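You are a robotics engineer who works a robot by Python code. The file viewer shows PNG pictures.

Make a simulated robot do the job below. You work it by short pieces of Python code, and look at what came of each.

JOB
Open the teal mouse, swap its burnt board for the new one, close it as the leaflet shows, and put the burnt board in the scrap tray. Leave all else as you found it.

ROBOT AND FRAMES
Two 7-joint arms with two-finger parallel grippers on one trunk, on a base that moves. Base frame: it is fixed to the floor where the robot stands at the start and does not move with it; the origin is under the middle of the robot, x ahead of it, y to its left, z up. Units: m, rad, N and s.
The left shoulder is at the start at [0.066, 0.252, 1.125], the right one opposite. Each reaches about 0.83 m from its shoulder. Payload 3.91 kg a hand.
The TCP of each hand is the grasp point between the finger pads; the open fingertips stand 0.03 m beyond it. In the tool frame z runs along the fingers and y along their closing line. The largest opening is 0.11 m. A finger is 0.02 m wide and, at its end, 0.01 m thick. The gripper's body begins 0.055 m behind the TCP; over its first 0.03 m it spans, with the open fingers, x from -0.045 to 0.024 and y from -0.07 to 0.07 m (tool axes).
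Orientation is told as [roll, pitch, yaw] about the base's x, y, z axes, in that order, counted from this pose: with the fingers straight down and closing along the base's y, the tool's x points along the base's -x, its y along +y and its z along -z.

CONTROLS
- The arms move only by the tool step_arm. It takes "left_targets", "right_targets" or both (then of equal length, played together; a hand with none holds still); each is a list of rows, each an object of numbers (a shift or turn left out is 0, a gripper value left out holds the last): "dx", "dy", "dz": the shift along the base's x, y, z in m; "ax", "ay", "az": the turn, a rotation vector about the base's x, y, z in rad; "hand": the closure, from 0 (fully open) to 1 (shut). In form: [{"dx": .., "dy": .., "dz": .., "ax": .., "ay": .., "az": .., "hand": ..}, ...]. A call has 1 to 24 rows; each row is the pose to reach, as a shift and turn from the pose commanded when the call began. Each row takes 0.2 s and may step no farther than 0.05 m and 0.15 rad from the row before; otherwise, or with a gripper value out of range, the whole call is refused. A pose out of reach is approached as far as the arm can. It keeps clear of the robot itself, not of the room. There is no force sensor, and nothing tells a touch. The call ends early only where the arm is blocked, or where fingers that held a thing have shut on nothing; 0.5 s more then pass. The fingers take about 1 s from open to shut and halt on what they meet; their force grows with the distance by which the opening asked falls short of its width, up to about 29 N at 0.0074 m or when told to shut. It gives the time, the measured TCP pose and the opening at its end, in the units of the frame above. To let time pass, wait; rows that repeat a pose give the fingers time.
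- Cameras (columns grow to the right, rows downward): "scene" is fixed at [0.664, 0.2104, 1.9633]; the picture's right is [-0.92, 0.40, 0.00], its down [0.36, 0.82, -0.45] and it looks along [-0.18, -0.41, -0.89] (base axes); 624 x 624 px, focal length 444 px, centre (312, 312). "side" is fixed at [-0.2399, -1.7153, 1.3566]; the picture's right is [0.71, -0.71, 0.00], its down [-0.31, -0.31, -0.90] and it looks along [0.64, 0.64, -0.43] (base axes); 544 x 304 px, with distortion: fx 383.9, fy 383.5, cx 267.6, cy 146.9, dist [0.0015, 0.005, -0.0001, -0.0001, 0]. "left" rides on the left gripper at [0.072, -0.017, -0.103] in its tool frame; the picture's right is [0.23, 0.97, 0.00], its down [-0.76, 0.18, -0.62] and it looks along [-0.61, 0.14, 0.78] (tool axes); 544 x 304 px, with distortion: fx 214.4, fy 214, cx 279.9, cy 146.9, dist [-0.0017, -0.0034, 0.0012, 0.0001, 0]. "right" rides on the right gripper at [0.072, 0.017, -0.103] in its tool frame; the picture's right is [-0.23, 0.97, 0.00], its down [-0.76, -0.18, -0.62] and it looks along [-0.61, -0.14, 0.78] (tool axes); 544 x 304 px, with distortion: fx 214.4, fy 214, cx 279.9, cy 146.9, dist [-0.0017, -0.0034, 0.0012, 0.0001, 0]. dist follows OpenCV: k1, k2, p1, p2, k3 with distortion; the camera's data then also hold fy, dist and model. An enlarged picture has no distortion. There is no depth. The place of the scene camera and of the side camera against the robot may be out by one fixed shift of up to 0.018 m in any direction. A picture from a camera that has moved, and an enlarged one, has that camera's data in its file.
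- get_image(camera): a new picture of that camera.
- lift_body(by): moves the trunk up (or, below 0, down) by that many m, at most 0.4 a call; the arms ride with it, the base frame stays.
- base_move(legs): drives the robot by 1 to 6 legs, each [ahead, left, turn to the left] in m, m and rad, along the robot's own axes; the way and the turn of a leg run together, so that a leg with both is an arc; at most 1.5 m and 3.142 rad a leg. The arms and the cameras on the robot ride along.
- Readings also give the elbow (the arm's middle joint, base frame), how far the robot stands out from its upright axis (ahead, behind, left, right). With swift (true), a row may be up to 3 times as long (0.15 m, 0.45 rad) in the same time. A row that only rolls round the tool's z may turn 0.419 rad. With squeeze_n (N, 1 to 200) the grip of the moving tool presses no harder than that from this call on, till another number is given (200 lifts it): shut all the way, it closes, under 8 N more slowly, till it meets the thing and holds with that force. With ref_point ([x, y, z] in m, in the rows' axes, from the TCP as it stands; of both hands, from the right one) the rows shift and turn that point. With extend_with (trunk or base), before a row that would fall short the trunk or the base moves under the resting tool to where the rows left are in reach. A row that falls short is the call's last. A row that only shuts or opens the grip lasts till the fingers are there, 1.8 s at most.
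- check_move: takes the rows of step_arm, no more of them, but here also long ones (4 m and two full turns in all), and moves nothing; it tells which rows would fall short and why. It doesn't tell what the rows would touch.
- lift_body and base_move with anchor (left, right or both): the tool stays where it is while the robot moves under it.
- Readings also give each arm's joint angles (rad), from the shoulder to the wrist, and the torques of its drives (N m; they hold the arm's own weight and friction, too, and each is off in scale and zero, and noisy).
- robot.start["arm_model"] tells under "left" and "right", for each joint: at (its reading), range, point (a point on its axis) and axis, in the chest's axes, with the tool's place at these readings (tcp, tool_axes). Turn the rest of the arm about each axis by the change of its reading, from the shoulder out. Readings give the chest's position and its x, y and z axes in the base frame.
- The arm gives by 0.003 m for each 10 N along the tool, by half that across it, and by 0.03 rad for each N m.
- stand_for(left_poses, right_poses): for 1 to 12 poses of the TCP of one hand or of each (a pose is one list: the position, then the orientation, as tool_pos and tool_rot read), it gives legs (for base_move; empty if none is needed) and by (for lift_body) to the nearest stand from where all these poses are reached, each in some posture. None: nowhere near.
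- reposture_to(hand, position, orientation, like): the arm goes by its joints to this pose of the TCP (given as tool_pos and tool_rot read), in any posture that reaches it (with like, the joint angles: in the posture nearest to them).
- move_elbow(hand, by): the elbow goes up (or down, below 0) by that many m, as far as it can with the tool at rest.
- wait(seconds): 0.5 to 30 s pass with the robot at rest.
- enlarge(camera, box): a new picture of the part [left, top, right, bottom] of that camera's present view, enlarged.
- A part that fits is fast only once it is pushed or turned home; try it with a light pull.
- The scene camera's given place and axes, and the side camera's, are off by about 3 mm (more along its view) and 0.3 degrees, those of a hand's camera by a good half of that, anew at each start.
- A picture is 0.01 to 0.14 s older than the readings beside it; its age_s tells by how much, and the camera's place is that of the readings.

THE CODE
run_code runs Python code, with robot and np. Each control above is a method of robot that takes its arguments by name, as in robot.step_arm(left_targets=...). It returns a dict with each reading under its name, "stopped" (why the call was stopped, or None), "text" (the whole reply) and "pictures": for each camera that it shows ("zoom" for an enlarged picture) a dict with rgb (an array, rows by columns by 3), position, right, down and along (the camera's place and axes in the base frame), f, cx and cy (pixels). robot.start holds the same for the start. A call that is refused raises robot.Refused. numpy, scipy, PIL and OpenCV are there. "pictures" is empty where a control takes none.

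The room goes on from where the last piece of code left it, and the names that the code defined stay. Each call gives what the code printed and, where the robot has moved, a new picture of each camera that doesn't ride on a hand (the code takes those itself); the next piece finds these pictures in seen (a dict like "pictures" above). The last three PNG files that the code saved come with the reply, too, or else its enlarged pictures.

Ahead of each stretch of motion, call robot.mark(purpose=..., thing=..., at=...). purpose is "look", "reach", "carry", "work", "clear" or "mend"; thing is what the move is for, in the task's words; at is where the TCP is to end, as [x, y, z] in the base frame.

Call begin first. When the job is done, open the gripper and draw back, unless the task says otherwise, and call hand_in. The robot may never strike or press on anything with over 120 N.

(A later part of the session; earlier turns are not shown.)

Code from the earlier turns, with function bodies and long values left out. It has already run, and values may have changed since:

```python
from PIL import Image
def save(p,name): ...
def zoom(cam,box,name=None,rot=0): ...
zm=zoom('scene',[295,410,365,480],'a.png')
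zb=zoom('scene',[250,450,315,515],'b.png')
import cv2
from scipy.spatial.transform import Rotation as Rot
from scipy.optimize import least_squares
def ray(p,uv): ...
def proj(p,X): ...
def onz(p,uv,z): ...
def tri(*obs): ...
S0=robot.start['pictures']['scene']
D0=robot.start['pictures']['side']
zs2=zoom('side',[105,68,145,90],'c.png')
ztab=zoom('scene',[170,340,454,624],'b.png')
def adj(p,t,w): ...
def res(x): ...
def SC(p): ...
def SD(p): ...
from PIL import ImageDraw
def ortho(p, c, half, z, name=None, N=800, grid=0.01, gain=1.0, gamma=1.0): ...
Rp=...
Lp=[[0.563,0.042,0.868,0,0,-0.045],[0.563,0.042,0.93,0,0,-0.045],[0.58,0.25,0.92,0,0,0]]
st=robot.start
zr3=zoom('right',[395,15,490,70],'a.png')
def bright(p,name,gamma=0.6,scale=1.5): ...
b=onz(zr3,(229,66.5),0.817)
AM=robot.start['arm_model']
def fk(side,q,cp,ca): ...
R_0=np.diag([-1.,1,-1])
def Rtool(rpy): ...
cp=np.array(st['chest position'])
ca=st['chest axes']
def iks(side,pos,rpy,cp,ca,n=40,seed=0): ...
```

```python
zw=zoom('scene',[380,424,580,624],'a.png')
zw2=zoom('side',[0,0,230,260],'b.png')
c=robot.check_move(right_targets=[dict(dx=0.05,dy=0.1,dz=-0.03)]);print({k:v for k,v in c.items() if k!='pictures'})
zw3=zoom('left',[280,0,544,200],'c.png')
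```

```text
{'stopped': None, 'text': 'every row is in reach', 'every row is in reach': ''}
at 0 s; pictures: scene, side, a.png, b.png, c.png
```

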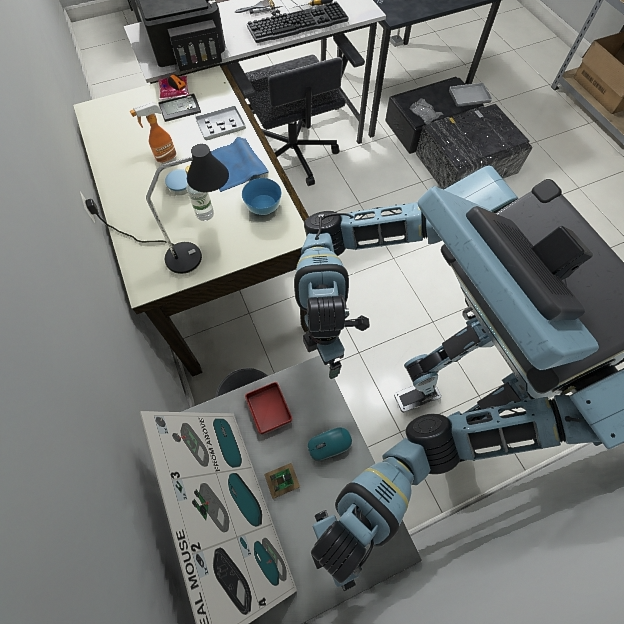

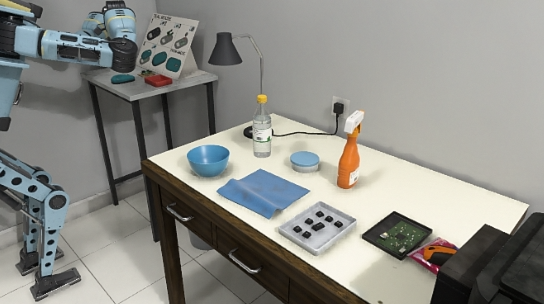

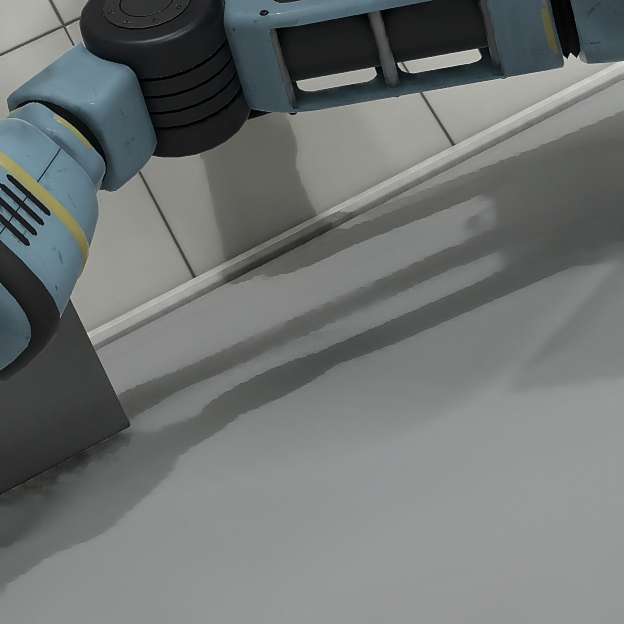

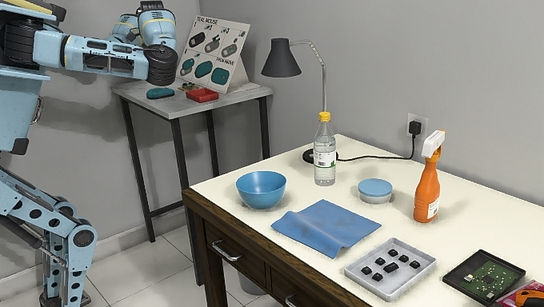

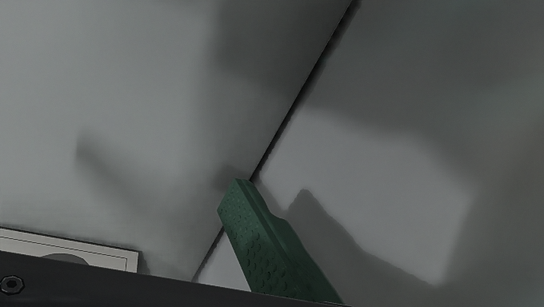

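```python
print(onz(SC(zw),(195,278),0),onz(SC(zw),(454,145),0),onz(SC(zw),(205,293),0.08),onz(SC(zw),(460,160),0.08))
# analytic swivel family
def family(side,pos,rpy,cp,ca,q0,n=13):
    rg=np.array(AM[side]['range']);Rt=Rtool(rpy);out=[]
    q=np.array(q0,float)
    for q3 in np.linspace(0.3,-2.4,n):
        def f(x):
            qq=np.insert(x,2,q3);t,R,_=fk(side,qq,cp,ca);return np.r_[t-pos,0.3*Rot.from_matrix(R@Rt.T).as_rotvec()]
        lo=np.delete(rg[:,0],2);hi=np.delete(rg[:,1],2)
        s=least_squares(f,np.clip(np.delete(q,2),lo+1e-3,hi-1e-3),bounds=(lo,hi),max_nfev=30)
        q=np.insert(s.x,2,q3)
        if s.cost<1e-8:out.append((q.copy(),fk(side,q,cp,ca)[2][3]))
    return out
def chest(bx,by,h):
    Rz=Rot.from_euler('z',h).as_matrix();return Rz@cp+np.array([bx,by,0]),(Rz@np.array(ca).T).T
for B in [(0.02,-0.08,0),(0.04,-0.11,0.0),(0.04,-0.13,0.12)]:
    c_,a_=chest(*B);print('BASE',B)
    for sd,P in [('left',[0.54,0.043,0.86]),('left',[0.54,0.043,0.92]),('left',[0.63,-0.09,0.855]),('left',[0.63,-0.09,0.91]),('left',[0.666,0.075,0.864]),('right',[0.563,0.042,0.868]),('right',[0.563,0.042,0.92])]:
        F=family(sd,np.array(P),[0,0,-0.04],c_,a_,st[sd+'_joint angles'],10)
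        print(sd,P,[(round(q[2],1),round(e[1],2),round(e[2],2)) for q,e in F].__repr__().replace('np.float64',''))
```

```text
[0.1473 0.3461 0.    ] [-0.2556  0.3451 -0.    ] [0.166  0.3601 0.08  ] [-0.2141  0.3579  0.08  ]
BASE (0.02, -0.08, 0)
left [0.54, 0.043, 0.86] [((-0.9), (0.27), (0.95)), ((-1.2), (0.3), (1.01)), ((-1.5), (0.31), (1.06)), ((-1.8), (0.31), (1.12)), ((-2.1), (0.28), (1.18)), ((-2.4), (0.24), (1.24))]
left [0.54, 0.043, 0.92] [((-1.2), (0.3), (1.04)), ((-1.5), (0.31), (1.1)), ((-1.8), (0.31), (1.16)), ((-2.1), (0.29), (1.22)), ((-2.4), (0.24), (1.28))]
left [0.63, -0.09, 0.855] [((-0.3), (0.05), (0.98)), ((-0.6), (0.08), (0.99)), ((-0.9), (0.1), (1.01)), ((-1.2), (0.12), (1.04)), ((-1.5), (0.13), (1.07)), ((-1.8), (0.13), (1.1)), ((-2.1), (0.11), (1.13)), ((-2.4), (0.09), (1.16))]
left [0.63, -0.09, 0.91] [((-0.3), (0.05), (1.0)), ((-0.6), (0.08), (1.01)), ((-0.9), (0.11), (1.04)), ((-1.2), (0.13), (1.07)), ((-1.5), (0.13), (1.1)), ((-1.8), (0.13), (1.14)), ((-2.1), (0.12), (1.17)), ((-2.4), (0.09), (1.2))]
left [0.666, 0.075, 0.864] [((0.3), (0.07), (0.98)), ((0.0), (0.11), (0.97)), ((-0.3), (0.15), (0.97)), ((-0.6), (0.19), (0.98)), ((-0.9), (0.22), (1.01)), ((-1.2), (0.24), (1.04)), ((-1.5), (0.25), (1.08)), ((-1.8), (0.24), (1.11)), ((-2.1), (0.23), (1.15)), ((-2.4), (0.21), (1.18))]
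right [0.563, 0.042, 0.868] [((-0.9), (-0.19), (1.01)), ((-1.2), (-0.21), (1.04)), ((-1.5), (-0.22), (1.07)), ((-1.8), (-0.21), (1.11)), ((-2.1), (-0.2), (1.15))]
right [0.563, 0.042, 0.92] [((-0.9), (-0.19), (1.04)), ((-1.2), (-0.21), (1.07)), ((-1.5), (-0.22), (1.11)), ((-1.8), (-0.22), (1.15)), ((-2.1), (-0.2), (1.18))]
BASE (0.04, -0.11, 0.0)
left [0.54, 0.043, 0.86] [((-0.9), (0.27), (0.95)), ((-1.2), (0.3), (1.01)), ((-1.5), (0.31), (1.06)), ((-1.8), (0.31), (1.12)), ((-2.1), (0.29), (1.18)), ((-2.4), (0.25), (1.24))]
left [0.54, 0.043, 0.92] [((-1.2), (0.3), (1.04)), ((-1.5), (0.31), (1.1)), ((-1.8), (0.31), (1.16)), ((-2.1), (0.29), (1.22)), ((-2.4), (0.25), (1.28))]
left [0.63, -0.09, 0.855] []
left [0.63, -0.09, 0.91] []
left [0.666, 0.075, 0.864] [((0.3), (0.05), (0.95)), ((-0.6), (0.19), (0.97)), ((-0.9), (0.23), (1.0)), ((-1.2), (0.25), (1.04)), ((-1.5), (0.26), (1.08)), ((-1.8), (0.25), (1.12)), ((-2.1), (0.24), (1.16)), ((-2.4), (0.21), (1.19))]
right [0.563, 0.042, 0.868] [((-1.2), (-0.22), (1.04)), ((-1.5), (-0.22), (1.07)), ((-1.8), (-0.22), (1.11)), ((-2.1), (-0.21), (1.14))]
right [0.563, 0.042, 0.92] [((-1.2), (-0.22), (1.07)), ((-1.5), (-0.23), (1.11)), ((-1.8), (-0.22), (1.15)), ((-2.1), (-0.21), (1.18))]
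BASE (0.04, -0.13, 0.12)
left [0.54, 0.043, 0.86] [((-0.9), (0.25), (0.95)), ((-1.2), (0.28), (1.0)), ((-1.5), (0.29), (1.06)), ((-1.8), (0.29), (1.12)), ((-2.1), (0.27), (1.18)), ((-2.4), (0.23), (1.24))]
left [0.54, 0.043, 0.92] [((-1.2), (0.28), (1.04)), ((-1.5), (0.3), (1.1)), ((-1.8), (0.29), (1.16)), ((-2.1), (0.27), (1.22)), ((-2.4), (0.23), (1.28))]
left [0.63, -0.09, 0.855] [((-0.6), (0.06), (0.98)), ((-0.9), (0.09), (1.0)), ((-1.2), (0.11), (1.03)), ((-1.5), (0.12), (1.07)), ((-1.8), (0.12), (1.1)), ((-2.1), (0.1), (1.14)), ((-2.4), (0.08), (1.17))]
left [0.63, -0.09, 0.91] [((-0.6), (0.06), (1.0)), ((-0.9), (0.09), (1.03)), ((-1.2), (0.12), (1.06)), ((-1.5), (0.13), (1.1)), ((-1.8), (0.12), (1.14)), ((-2.1), (0.11), (1.18)), ((-2.4), (0.08), (1.21))]
left [0.666, 0.075, 0.864] [((0.3), (0.05), (0.98)), ((0.0), (0.09), (0.97)), ((-0.3), (0.13), (0.97)), ((-0.6), (0.16), (0.99)), ((-0.9), (0.19), (1.01)), ((-1.2), (0.21), (1.04)), ((-1.5), (0.22), (1.08)), ((-1.8), (0.22), (1.11)), ((-2.1), (0.2), (1.15)), ((-2.4), (0.18), (1.18))]
right [0.563, 0.042, 0.868] [((-0.9), (-0.21), (1.0)), ((-1.2), (-0.23), (1.03)), ((-1.5), (-0.24), (1.07)), ((-1.8), (-0.24), (1.11)), ((-2.1), (-0.22), (1.15)), ((-2.4), (-0.2), (1.19))]
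right [0.563, 0.042, 0.92] [((-0.9), (-0.21), (1.02)), ((-1.2), (-0.23), (1.06)), ((-1.5), (-0.24), (1.1)), ((-1.8), (-0.24), (1.15)), ((-2.1), (-0.22), (1.19)), ((-2.4), (-0.2), (1.22))]
at 0 s; pictures: none, as the robot has not moved
```

```python
print('lamp head',tri((SC(S0),(201,149)),(SD(D0),(224,34))),'desk corner',tri((SC(S0),(133,308)),(SD(D0),(273,113))),onz(SC(S0),(296,250),0.75))
B=(0.095,-0.23,0.345)
c_,a_=chest(*B)
Rz=Rot.from_euler('z',B[2]).as_matrix()
for P in ([0.563,0.042,0.865],[0.563,0.042,0.93],[0.56,-0.27,0.94],[0.575,0.055,0.865]):
    Pl=Rz.T@(np.array(P)-[B[0],B[1],0]);d=Pl-st['right_tool_pos']
    print(P,Pl,robot.check_move(right_targets=[dict(dx=d[0],dy=d[1],dz=d[2],az=-0.045-B[2])])['text'])
for sd,P in [('left',[0.53,0.043,0.857]),('left',[0.53,0.043,0.92]),('left',[0.59,0.14,0.91]),('left',[0.635,0.23,0.85]),('left',[0.635,0.23,0.91]),('left',[0.635,-0.095,0.855]),('left',[0.666,0.075,0.864]),('right',[0.563,0.042,0.868])]:
    F=family(sd,np.array(P),[0,0,-0.04],c_,a_,[1.6,0,0.3,1.0,0,-1.8,0.3] if sd=='left' else st['right_joint angles'],10)
    print(sd,P,[(round(q[2],1),round(e[1],2),round(e[2],2)) for q,e in F].__repr__().replace('np.float64',''))
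F=family('left',np.array([0.53,0.043,0.925]),[0,0,-0.045],c_,a_,[1.6,0,0.3,1.0,0,-1.8,0.3],19)
qg=F[1][0];print(qg)
q0=np.array(st['left_joint angles'])
for t in np.linspace(0,1,9):
    tcp,R,J=fk('left',q0+(qg-q0)*t,c_,a_);print(tcp,R[:,2],J[3],J[5])
```

```text
lamp head (array([ 0.5669, -0.7088,  1.1298]), array([0.0016, 0.0016])) desk corner (array([ 0.9177, -0.591 ,  0.728 ]), array([0.0003, 0.0003])) [ 0.3745 -0.5742  0.75  ]
[0.563, 0.042, 0.865] [0.5324 0.0977 0.865 ] right hand would fall short: row 1 (row 1: the arm would meet the other arm; short by 0.032 m and 0.052 rad; the last pose is in reach with the trunk moved by 0.05 m; with extend_with the robot looks for a place from which the rows are in reach)
[0.563, 0.042, 0.93] [0.5324 0.0977 0.93  ] right hand would fall short: row 1 (row 1: the arm would meet the other arm; short by 0.023 m and 0.035 rad; the last pose is in reach with the trunk moved by -0.15 m; with extend_with the robot looks for a place from which the rows are in reach)
[0.56, -0.27, 0.94] [ 0.4241 -0.1949  0.94  ] every row is in reach
[0.575, 0.055, 0.865] [0.5481 0.1059 0.865 ] right hand would fall short: row 1 (row 1: the arm would meet the other arm; short by 0.036 m and 0.052 rad; the last pose is in reach with the trunk moved by 0.05 m; with extend_with the robot looks for a place from which the rows are in reach)
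left [0.53, 0.043, 0.857] [((-0.9), (0.2), (0.94)), ((-1.2), (0.24), (1.0)), ((-1.5), (0.26), (1.06)), ((-1.8), (0.26), (1.12)), ((-2.1), (0.24), (1.18)), ((-2.4), (0.19), (1.24))]
left [0.53, 0.043, 0.92] [((-1.2), (0.25), (1.04)), ((-1.5), (0.26), (1.1)), ((-1.8), (0.26), (1.16)), ((-2.1), (0.24), (1.22)), ((-2.4), (0.19), (1.28))]
left [0.59, 0.14, 0.91] [((-0.9), (0.23), (1.01)), ((-1.2), (0.26), (1.05)), ((-1.5), (0.27), (1.1)), ((-1.8), (0.26), (1.15)), ((-2.1), (0.25), (1.19)), ((-2.4), (0.22), (1.24))]
left [0.635, 0.23, 0.85] [((0.3), (0.1), (0.98)), ((0.0), (0.13), (0.97)), ((-0.3), (0.16), (0.98)), ((-0.6), (0.19), (0.99)), ((-0.9), (0.22), (1.02)), ((-1.2), (0.23), (1.04)), ((-1.5), (0.24), (1.07)), ((-1.8), (0.24), (1.1)), ((-2.1), (0.23), (1.13)), ((-2.4), (0.21), (1.16))]
left [0.635, 0.23, 0.91] [((0.3), (0.1), (1.0)), ((-0.3), (0.17), (1.0)), ((-0.6), (0.2), (1.02)), ((-0.9), (0.22), (1.04)), ((-1.2), (0.24), (1.07)), ((-1.5), (0.25), (1.11)), ((-1.8), (0.24), (1.14)), ((-2.1), (0.23), (1.17)), ((-2.4), (0.22), (1.2))]
left [0.635, -0.095, 0.855] [((-0.6), (0.01), (0.96)), ((-0.9), (0.05), (0.98)), ((-1.2), (0.08), (1.02)), ((-1.5), (0.1), (1.06)), ((-1.8), (0.09), (1.11)), ((-2.1), (0.08), (1.15)), ((-2.4), (0.04), (1.19))]
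left [0.666, 0.075, 0.864] [((0.0), (0.03), (0.98)), ((-0.3), (0.07), (0.98)), ((-0.6), (0.11), (0.99)), ((-0.9), (0.14), (1.01)), ((-1.2), (0.16), (1.04)), ((-1.5), (0.17), (1.08)), ((-1.8), (0.17), (1.11)), ((-2.1), (0.15), (1.14)), ((-2.4), (0.13), (1.17))]
right [0.563, 0.042, 0.868] [((-0.9), (-0.24), (0.99)), ((-1.2), (-0.26), (1.02)), ((-1.5), (-0.26), (1.07)), ((-1.8), (-0.26), (1.12)), ((-2.1), (-0.24), (1.16)), ((-2.4), (-0.22), (1.2))]
[ 1.7445  0.4618 -1.2     1.7428  1.3271 -1.8354  0.8064]
[0.6038 0.2224 0.9187] [-0.0003 -0.0002 -1.    ] [0.3805 0.0404 0.9981] [0.6039 0.2225 1.1087]
[0.6344 0.2385 0.9892] [ 0.2255  0.1047 -0.9686] [0.3809 0.069  1.0045] [0.5916 0.2187 1.1733]
[0.6567 0.2297 1.0521] [ 0.4074  0.1684 -0.8976] [0.3788 0.0965 1.011 ] [0.5794 0.1977 1.2227]
[0.6701 0.1989 1.0956] [ 0.532   0.1775 -0.828 ] [0.3743 0.1231 1.0172] [0.5691 0.1652 1.2529]
[0.6733 0.1545 1.1106] [ 0.5889  0.1409 -0.7959] [0.3672 0.1491 1.023 ] [0.5615 0.1277 1.2619]
[0.6641 0.1077 1.0941] [ 0.5686  0.0833 -0.8184] [0.3576 0.1746 1.0283] [0.5561 0.0919 1.2497]
[0.639  0.0696 1.05  ] [ 0.4629  0.0324 -0.8858] [0.3452 0.1997 1.0331] [0.5511 0.0634 1.2184]
[0.5946 0.0475 0.9889] [ 0.2696  0.0055 -0.963 ] [0.33   0.2243 1.0375] [0.5435 0.0465 1.1719]
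[0.53  0.043 0.925] [ 0.  0. -1.] [0.3116 0.2483 1.0417] [0.5301 0.043  1.115 ]
at 0 s; pictures: scene, side
```

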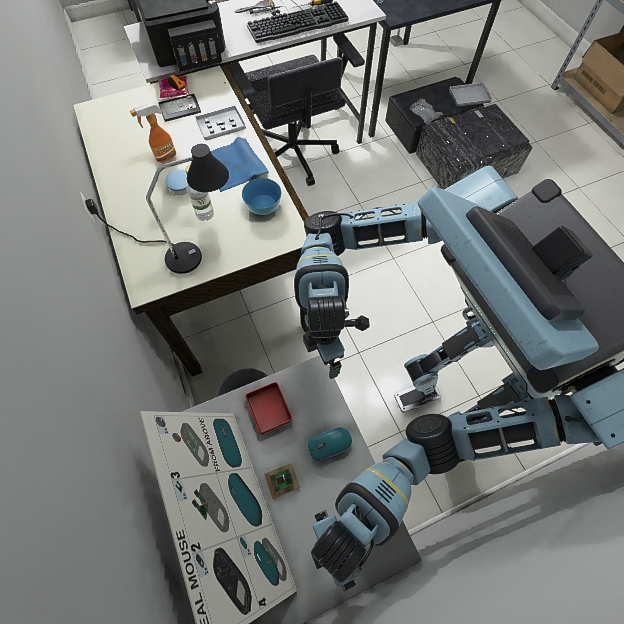

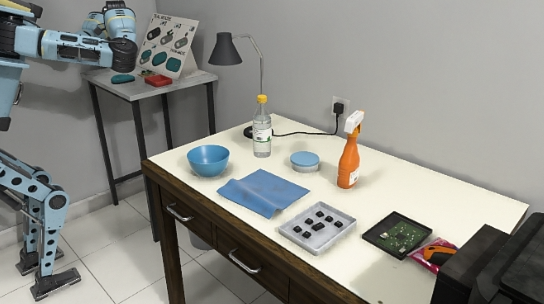

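```python
def chk_tf(side,way):
    rows=[]
    for P,yaw in way:
        Pl=Rz.T@(np.array(P)-[B[0],B[1],0]);d=Pl-st[side+'_tool_pos']
        rows.append(dict(dx=d[0],dy=d[1],dz=d[2],az=yaw-B[2]))
    return robot.check_move(**{side+'_targets':rows})['text']
print(chk_tf('left',[([0.53,0.043,0.905],-0.045)]))
print(chk_tf('left',[([0.64,0.17,0.905],0.2),([0.64,0.07,0.905],0.05),([0.53,0.043,0.905],-0.045),([0.53,0.043,0.857],-0.045)]))
print(chk_tf('left',[([0.665,0.18,0.905],0.2),([0.675,0.06,0.905],0.05),([0.53,0.043,0.905],-0.045),([0.53,0.043,0.857],-0.045)]))
print(chk_tf('left',[([0.62,0.14,0.90],0.2),([0.60,0.05,0.90],0.05),([0.53,0.043,0.90],-0.045),([0.53,0.043,0.857],-0.045)]))
print(chk_tf('left',[([0.68,0.18,0.905],0.2),([0.69,0.0,0.905],0.05),([0.53,0.043,0.905],-0.045),([0.53,0.043,0.857],-0.045)]))
```

```text
left hand would fall short: row 1 (row 1: the arm would meet the robot's body; short by 0.192 m and 0.401 rad; another posture of the arm reaches the last pose; with extend_with the robot looks for a place from which the rows are in reach)
left hand would fall short: row 2, 3, 4 (row 2: the arm would meet the robot's body; short by 0.088 m and 0.14 rad; another posture of the arm reaches the last pose; with extend_with the robot looks for a place from which the rows are in reach)
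left hand would fall short: row 2 (row 2: the arm would meet the robot's body; short by 0.098 m and 0.122 rad; another posture of the arm reaches the last pose; with extend_with the robot looks for a place from which the rows are in reach)
left hand would fall short: row 1, 2, 3, 4 (row 1: the arm would meet the robot's body; short by 0.082 m and 0.14 rad; another posture of the arm reaches the last pose; with extend_with the robot looks for a place from which the rows are in reach)
left hand would fall short: row 2 (row 2: the arm would meet the robot's body; short by 0.157 m and 0.122 rad; another posture of the arm reaches the last pose; with extend_with the robot looks for a place from which the rows are in reach)
at 0 s; pictures: scene, side
```

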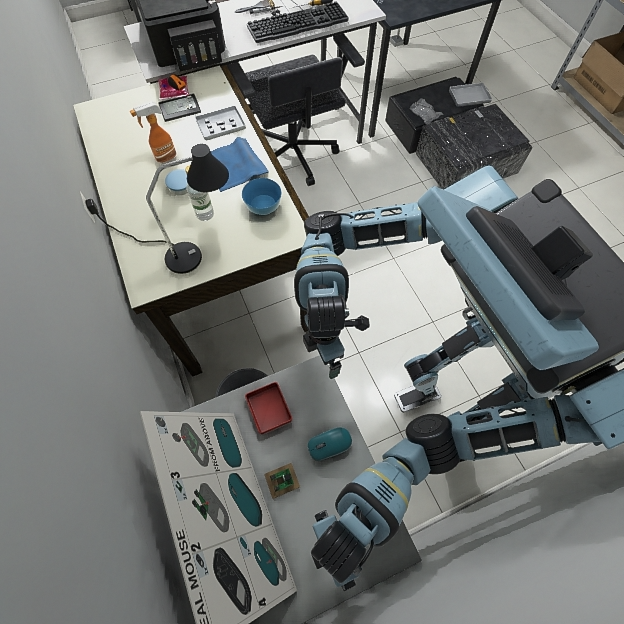

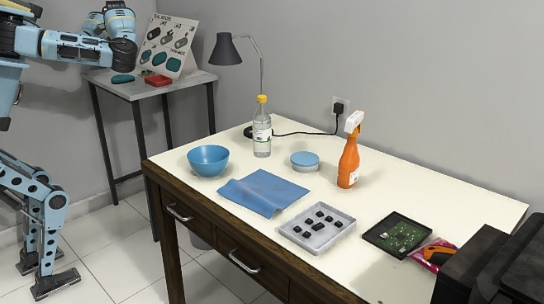

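```python
robot.mark(purpose='reach',thing='teal mouse',at=[0.604,0.222,0.918])
last=robot.base_move(legs=[[0.054,-0.244,0.34]])
print(last['text'])
```

```text
time: 2.8
left_tool_pos: [0.6026, 0.2227, 0.9187]
left_tool_rot: [0.0, 0.0, 0.342]
left_finger_gap: 0.11
left_joint angles: [1.566, -0.342, 0.597, 1.18, -0.764, -2.009, -0.412]
left_joint torques: [18.68, -2.19, -3.89, 3.12, 0.38, -0.1, -0.25]
left_elbow: [0.382, 0.0389, 0.9967]
right_tool_pos: [0.5916, -0.1932, 0.9779]
right_tool_rot: [0.001, -0.001, 0.343]
right_finger_gap: 0.1101
right_joint angles: [1.733, 0.51, -1.033, 1.861, -1.752, 2.0, -1.908]
right_joint torques: [15.21, -0.11, 7.39, 1.77, 0.31, -0.13, 0.03]
right_elbow: [0.5643, -0.4754, 1.0446]
trunk travel left (down, up): [-0.389, 0.125]
robot x, y, heading: [0.0938, -0.2277, 0.34]
stands out: [0.681, 0.295, 0.323, 0.465]
chest position: [0.14, -0.2107, 1.1345]
chest axes: [[0.8333, 0.2974, -0.466], [-0.3364, 0.9417, -0.0005], [0.4387, 0.1572, 0.8848]]
at 3 s; pictures: scene, side
```

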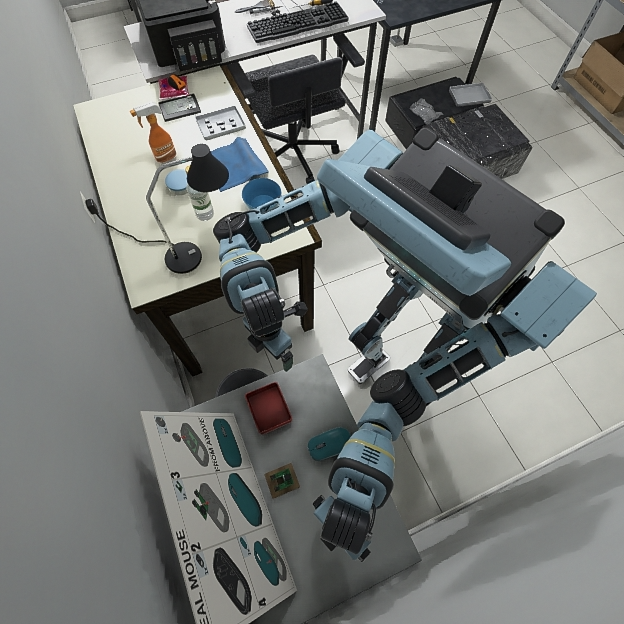

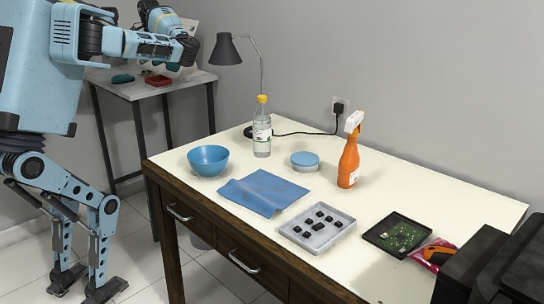

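```python
def img(cam,name=None):
    p=robot.get_image(camera=cam)['pictures'][cam]
    if name:bright(p,name,0.85,2)
    return p
L1=img('left','a.png');R1=img('right','b.png')
def pose(side):return np.array(last[side+'_tool_pos']),Rot.from_euler('xyz',last[side+'_tool_rot'])
def chk(side,way):
    p0,r0=pose(side);rows=[]
    for P,rpy in way:
        d=np.array(P)-p0;a=(Rot.from_euler('xyz',rpy)*r0.inv()).as_rotvec()
        rows.append(dict(dx=d[0],dy=d[1],dz=d[2],ax=a[0],ay=a[1],az=a[2]))
    return robot.check_move(**{side+'_targets':rows})['text']
end=[([0.53,0.043,0.905],[0,0,-0.045]),([0.53,0.043,0.857],[0,0,-0.045])]
for w in ([([0.60,0.16,0.93],[0,-0.3,0.25]),([0.58,0.05,0.93],[0,-0.45,0.0])],
          [([0.62,0.15,0.93],[-0.2,-0.3,0.25]),([0.60,0.05,0.93],[-0.1,-0.5,0.0])],
          [([0.64,0.17,0.92],[0,-0.2,0.25]),([0.64,0.05,0.91],[0,-0.25,0.0])]):
    print(chk('left',w+end))
```

```text
left hand would fall short: row 1, 2, 3, 4 (row 1: the arm would meet the robot's body; short by 0.064 m and 0.314 rad; another posture of the arm reaches the last pose; with extend_with the robot looks for a place from which the rows are in reach)
left hand would fall short: row 1, 2, 3, 4 (row 1: the arm would meet the robot's body; short by 0.075 m and 0.367 rad; another posture of the arm reaches the last pose; with extend_with the robot looks for a place from which the rows are in reach)
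left hand would fall short: row 1, 2, 3, 4 (row 1: the arm would meet the robot's body; short by 0.063 m and 0.209 rad; another posture of the arm reaches the last pose; with extend_with the robot looks for a place from which the rows are in reach)
at 3 s; pictures: scene, side, a.png, b.png
```

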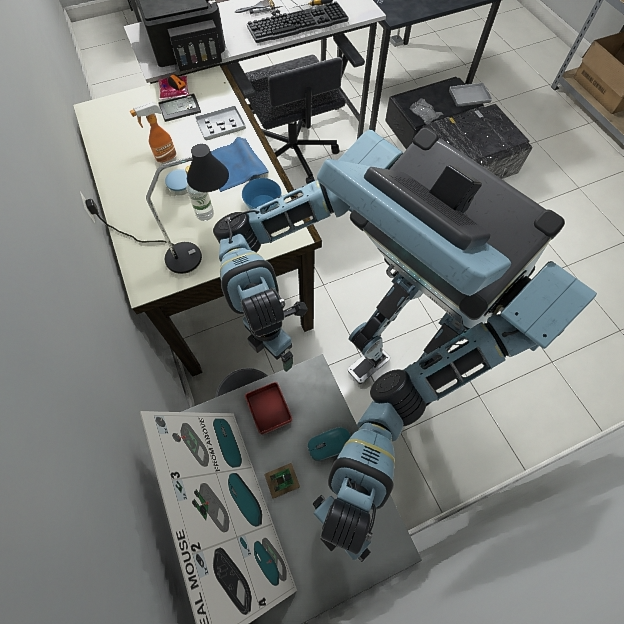

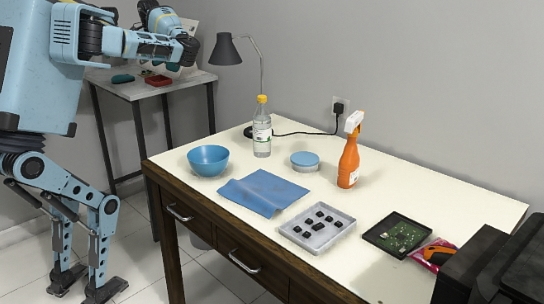

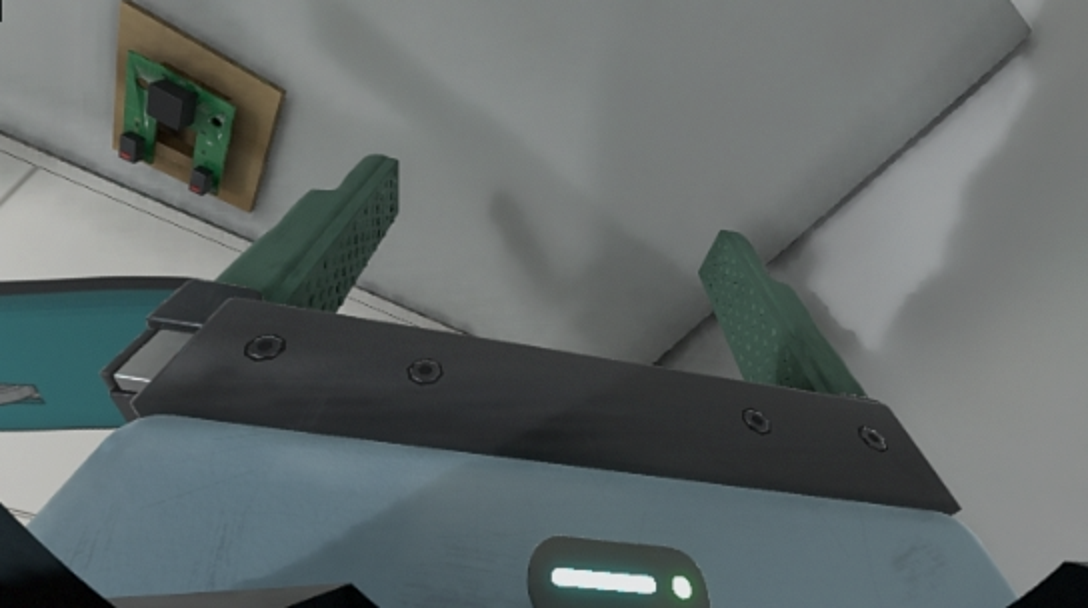

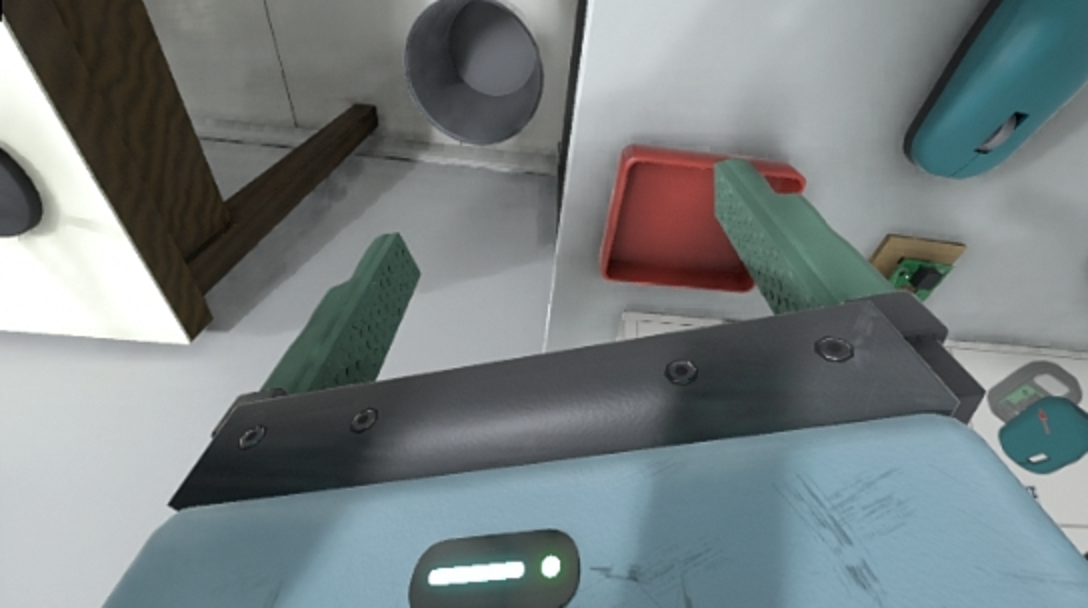

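```python
zl_b1=zoom('left',[45,0,155,110]);zr_b1=zoom('right',[425,105,515,160]);zr_m1=zoom('right',[445,20,544,100]);zr_t1=zoom('right',[290,60,410,180])
zl_f0=zoom('left',[130,65,240,160]);zl_f1=zoom('left',[335,105,440,205]);poseL1=pose('left')
zr_f0=zoom('right',[120,105,230,200]);zr_f1=zoom('right',[345,70,445,165]);poseR1=pose('right')
zside0=zoom('side',[100,62,160,96])
c_=np.array(last['chest position']);a_=last['chest axes']
F=family('left',np.array([0.53,0.0437,0.915]),[0,0,-0.045],c_,a_,[1.6,0,0.3,1.0,0,-1.8,0.3],19)
qg=F[1][0];print(qg,F[1][1])
robot.mark(purpose='reach',thing='top shell of the teal mouse',at=[0.53,0.0437,0.915])
try:
    last=robot.reposture_to(hand='left',position=[0.53,0.0437,0.915],orientation=[0,0,-0.045],like=[float(v) for v in qg])
    print(last['text'])
    L2=img('left','a.png')
except robot.Refused as e:print('refused',e)
```

```text
[ 1.7246  0.4617 -1.2     1.7406  1.3073 -1.8281  0.8013] [0.3102 0.2485 1.0344]
time: 7.0
left_tool_pos: [0.5302, 0.0441, 0.9159]
left_tool_rot: [-0.001, -0.008, -0.046]
left_finger_gap: 0.11
left_joint angles: [1.768, 0.478, -1.253, 1.745, 1.34, -1.785, 0.81]
left_joint torques: [15.74, -0.3, 8.61, 0.39, 0.26, -0.01, -0.21]
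left_elbow: [0.3083, 0.2534, 1.0448]
right_tool_pos: [0.5922, -0.1947, 0.9757]
right_tool_rot: [0.001, -0.001, 0.343]
right_finger_gap: 0.1101
right_joint angles: [1.737, 0.51, -1.031, 1.862, -1.751, 2.002, -1.906]
right_joint torques: [15.24, -0.32, 7.27, 1.73, 0.35, -0.17, -0.01]
right_elbow: [0.5637, -0.4763, 1.0434]
trunk travel left (down, up): [-0.389, 0.125]
robot x, y, heading: [0.094, -0.2279, 0.34]
stands out: [0.549, 0.295, 0.451, 0.466]
chest position: [0.1391, -0.2109, 1.1352]
chest axes: [[0.8327, 0.2975, -0.4671], [-0.3364, 0.9417, 0.0], [0.4399, 0.1571, 0.8842]]
at 7 s; pictures: scene, side, a.png
```

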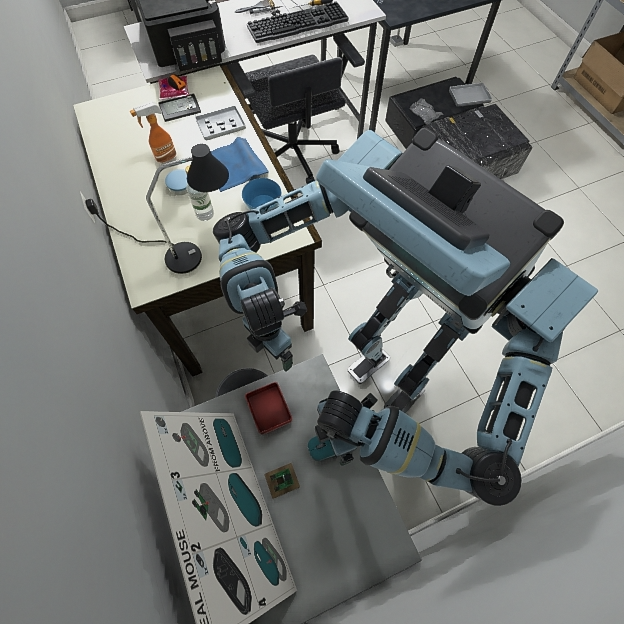

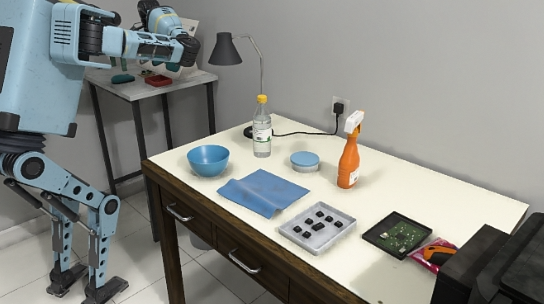

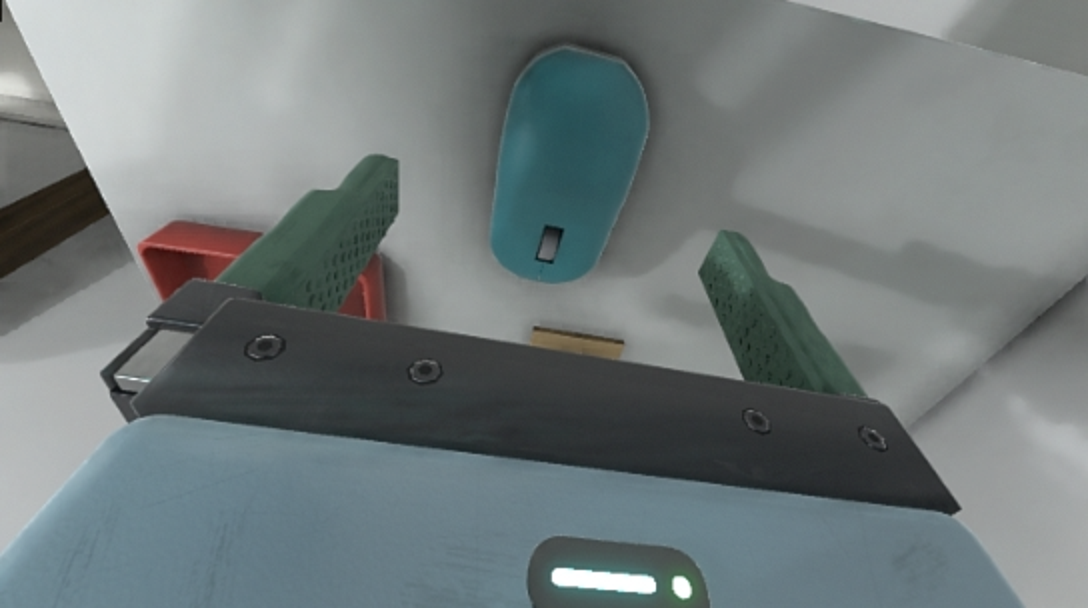

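```python
zl_m2=zoom('left',[235,15,335,150]);zl_s2=zoom('left',[235,105,325,185]);poseL2=pose('left')
ortho(zl_m2,(0.54,0.045),0.07,0.828,'a.png',gamma=0.8)
def cat(ps,name,gamma=0.8,scale=1.0,axis=1):
    im=np.concatenate([np.asarray(p['rgb'] if isinstance(p,dict) else p) for p in ps],axis)
    bright({'rgb':im},name,gamma,scale)
zl_f0=zoom('left',[140,70,230,120]);zl_f1=zoom('left',[320,108,410,158])
cat([zl_f0,zl_f1],'b.png',0.8,2,0);bright(zl_s2,'c.png',0.8,2)
def totool(p,ps):
    t,r_=ps;R=r_.as_matrix()@R_0;q=dict(p)
    q['position']=R.T@(np.array(p['position'])-t)
    for k in('right','down','along'):q[k]=R.T@np.array(p[k])
    return q
q=totool(L2,poseL2);print({k:q[k] for k in('position','right','down','along')})
q=totool(L1,poseL1);print({k:q[k] for k in('position','right','down','along')})
q=totool(R1,poseR1);print({k:q[k] for k in('position','right','down','along')})
for z_,y in((zl_f0,-0.055),(zl_f1,0.055)):
    print(2*proj(totool(z_,poseL2),np.array([[0.01,y,0.03],[0,y,0.03],[-0.01,y,0.03]])))
```

```text
{'position': array([ 0.0725, -0.0168, -0.1038]), 'right': array([ 0.2266,  0.9739, -0.0038]), 'down': array([-0.7624,  0.1749, -0.623 ]), 'along': array([-0.6061,  0.1441,  0.7822])}
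{'position': array([ 0.0728, -0.0172, -0.1033]), 'right': array([0.2297, 0.9732, 0.0003]), 'down': array([-0.7623,  0.1801, -0.6217]), 'along': array([-0.6051,  0.1425,  0.7832])}
{'position': array([ 0.0727,  0.0165, -0.1019]), 'right': array([-0.2281,  0.9736,  0.0021]), 'down': array([-0.7609, -0.1769, -0.6244]), 'along': array([-0.6076, -0.144 ,  0.7812])}
[[711.3992 136.564 ]
 [711.9223 307.9933]
 [712.4029 465.4872]]
[[451.2121  84.6001]
 [378.665  223.6363]
 [311.4486 352.4562]]
at 7 s; pictures: a.png, b.png, c.png
```

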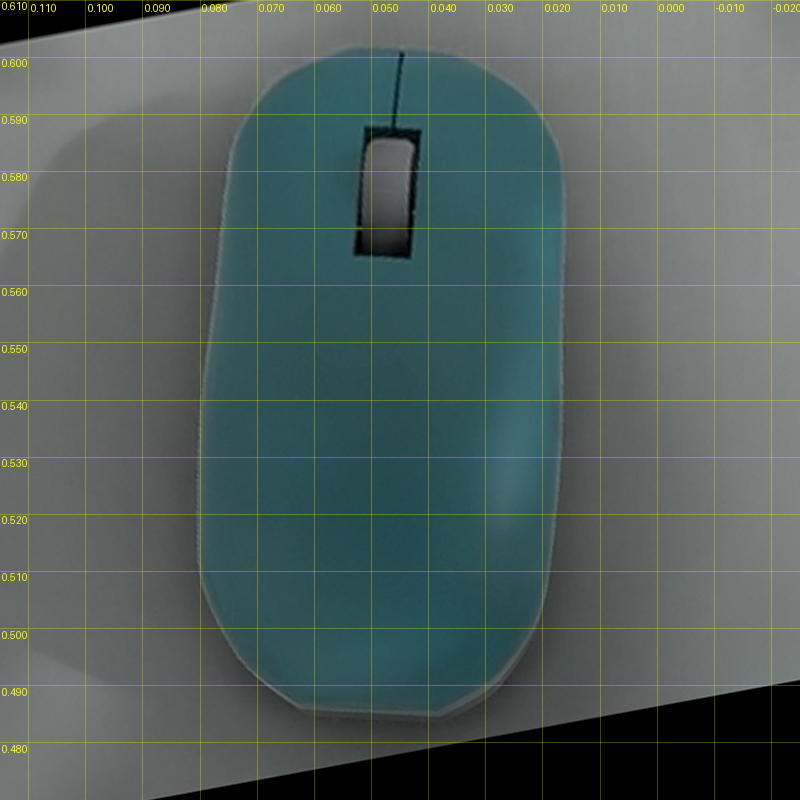

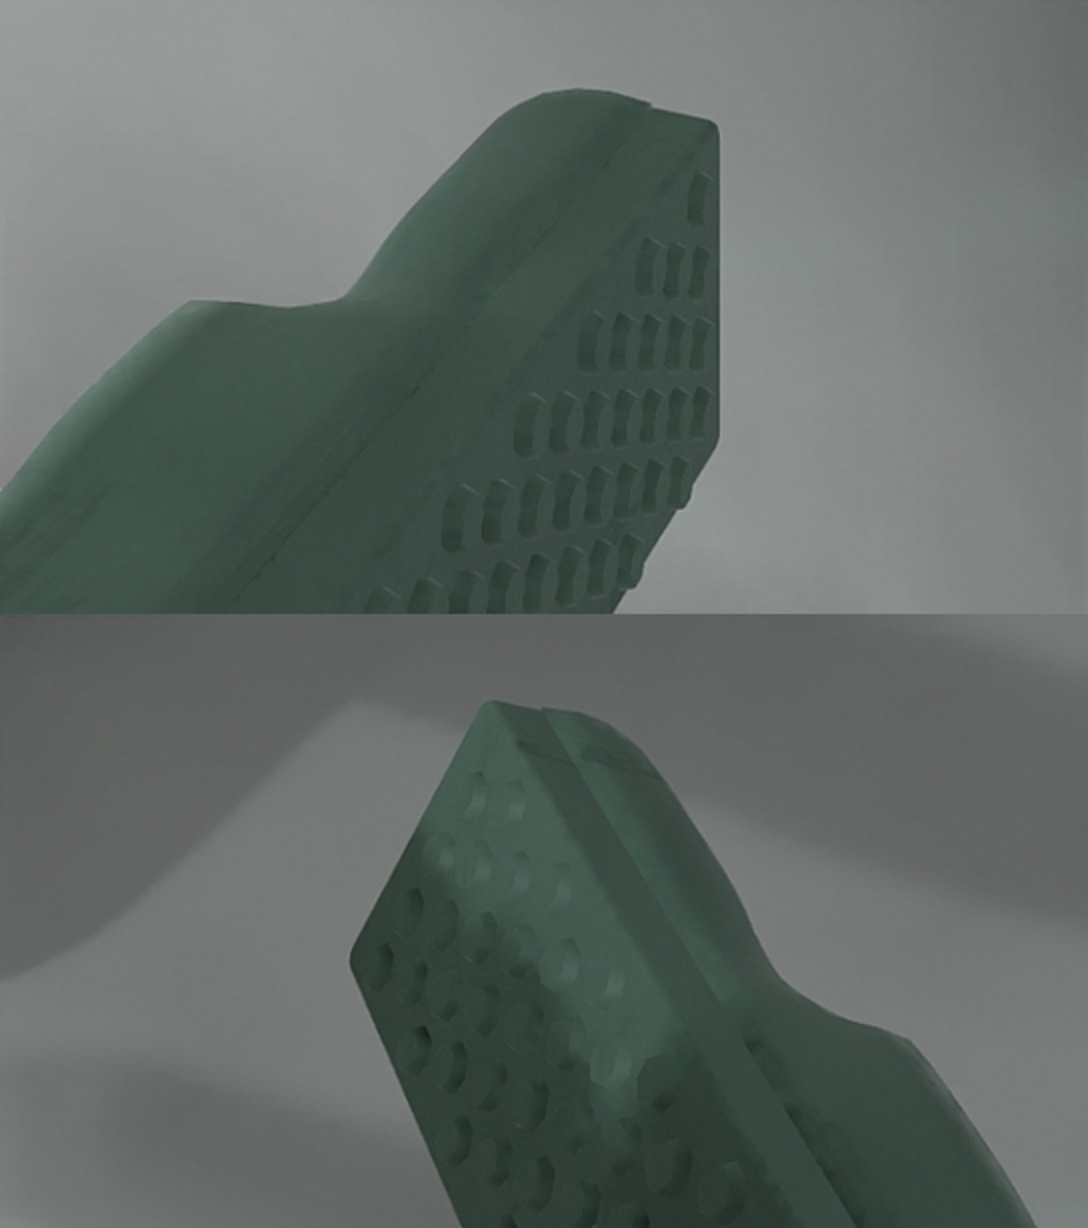

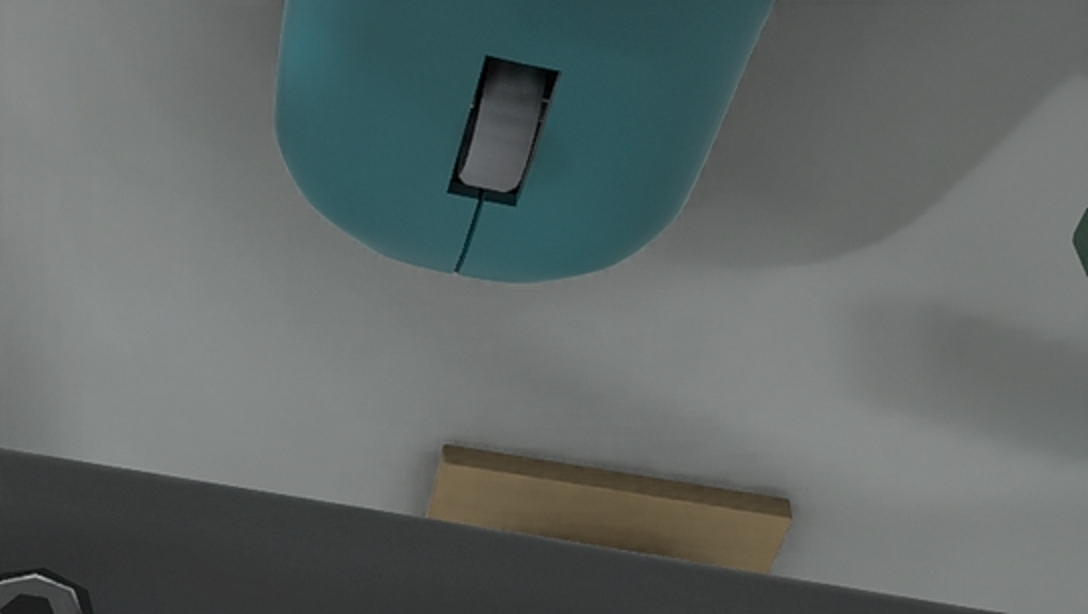

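```python
scrL=[zoom('left',[u-45,v-25,u+45,v+25]) for u,v in((132,173),(212,185),(378,210),(436,218))]
scrR=[zoom('right',[u-45,v-25,u+45,v+25]) for u,v in((126,218),(182,210),(340,186),(417,174))]
crop=lambda p:np.asarray(p['rgb'])[73:233,172:372]
im=np.concatenate([np.concatenate([crop(p) for p in scrL],1),np.concatenate([crop(p) for p in scrR],1)],0)
bright({'rgb':im},'a.png',0.6,2)
zr_f0=zoom('right',[150,108,240,158]);zr_f1=zoom('right',[330,70,420,120]);poseR2=pose('right')
cat([zr_f0,zr_f1],'b.png',0.8,2,0)
cat([zl_b1,zr_b1],'c.png',0.8,2,0)
```

```text
at 7 s; pictures: a.png, b.png, c.png
```

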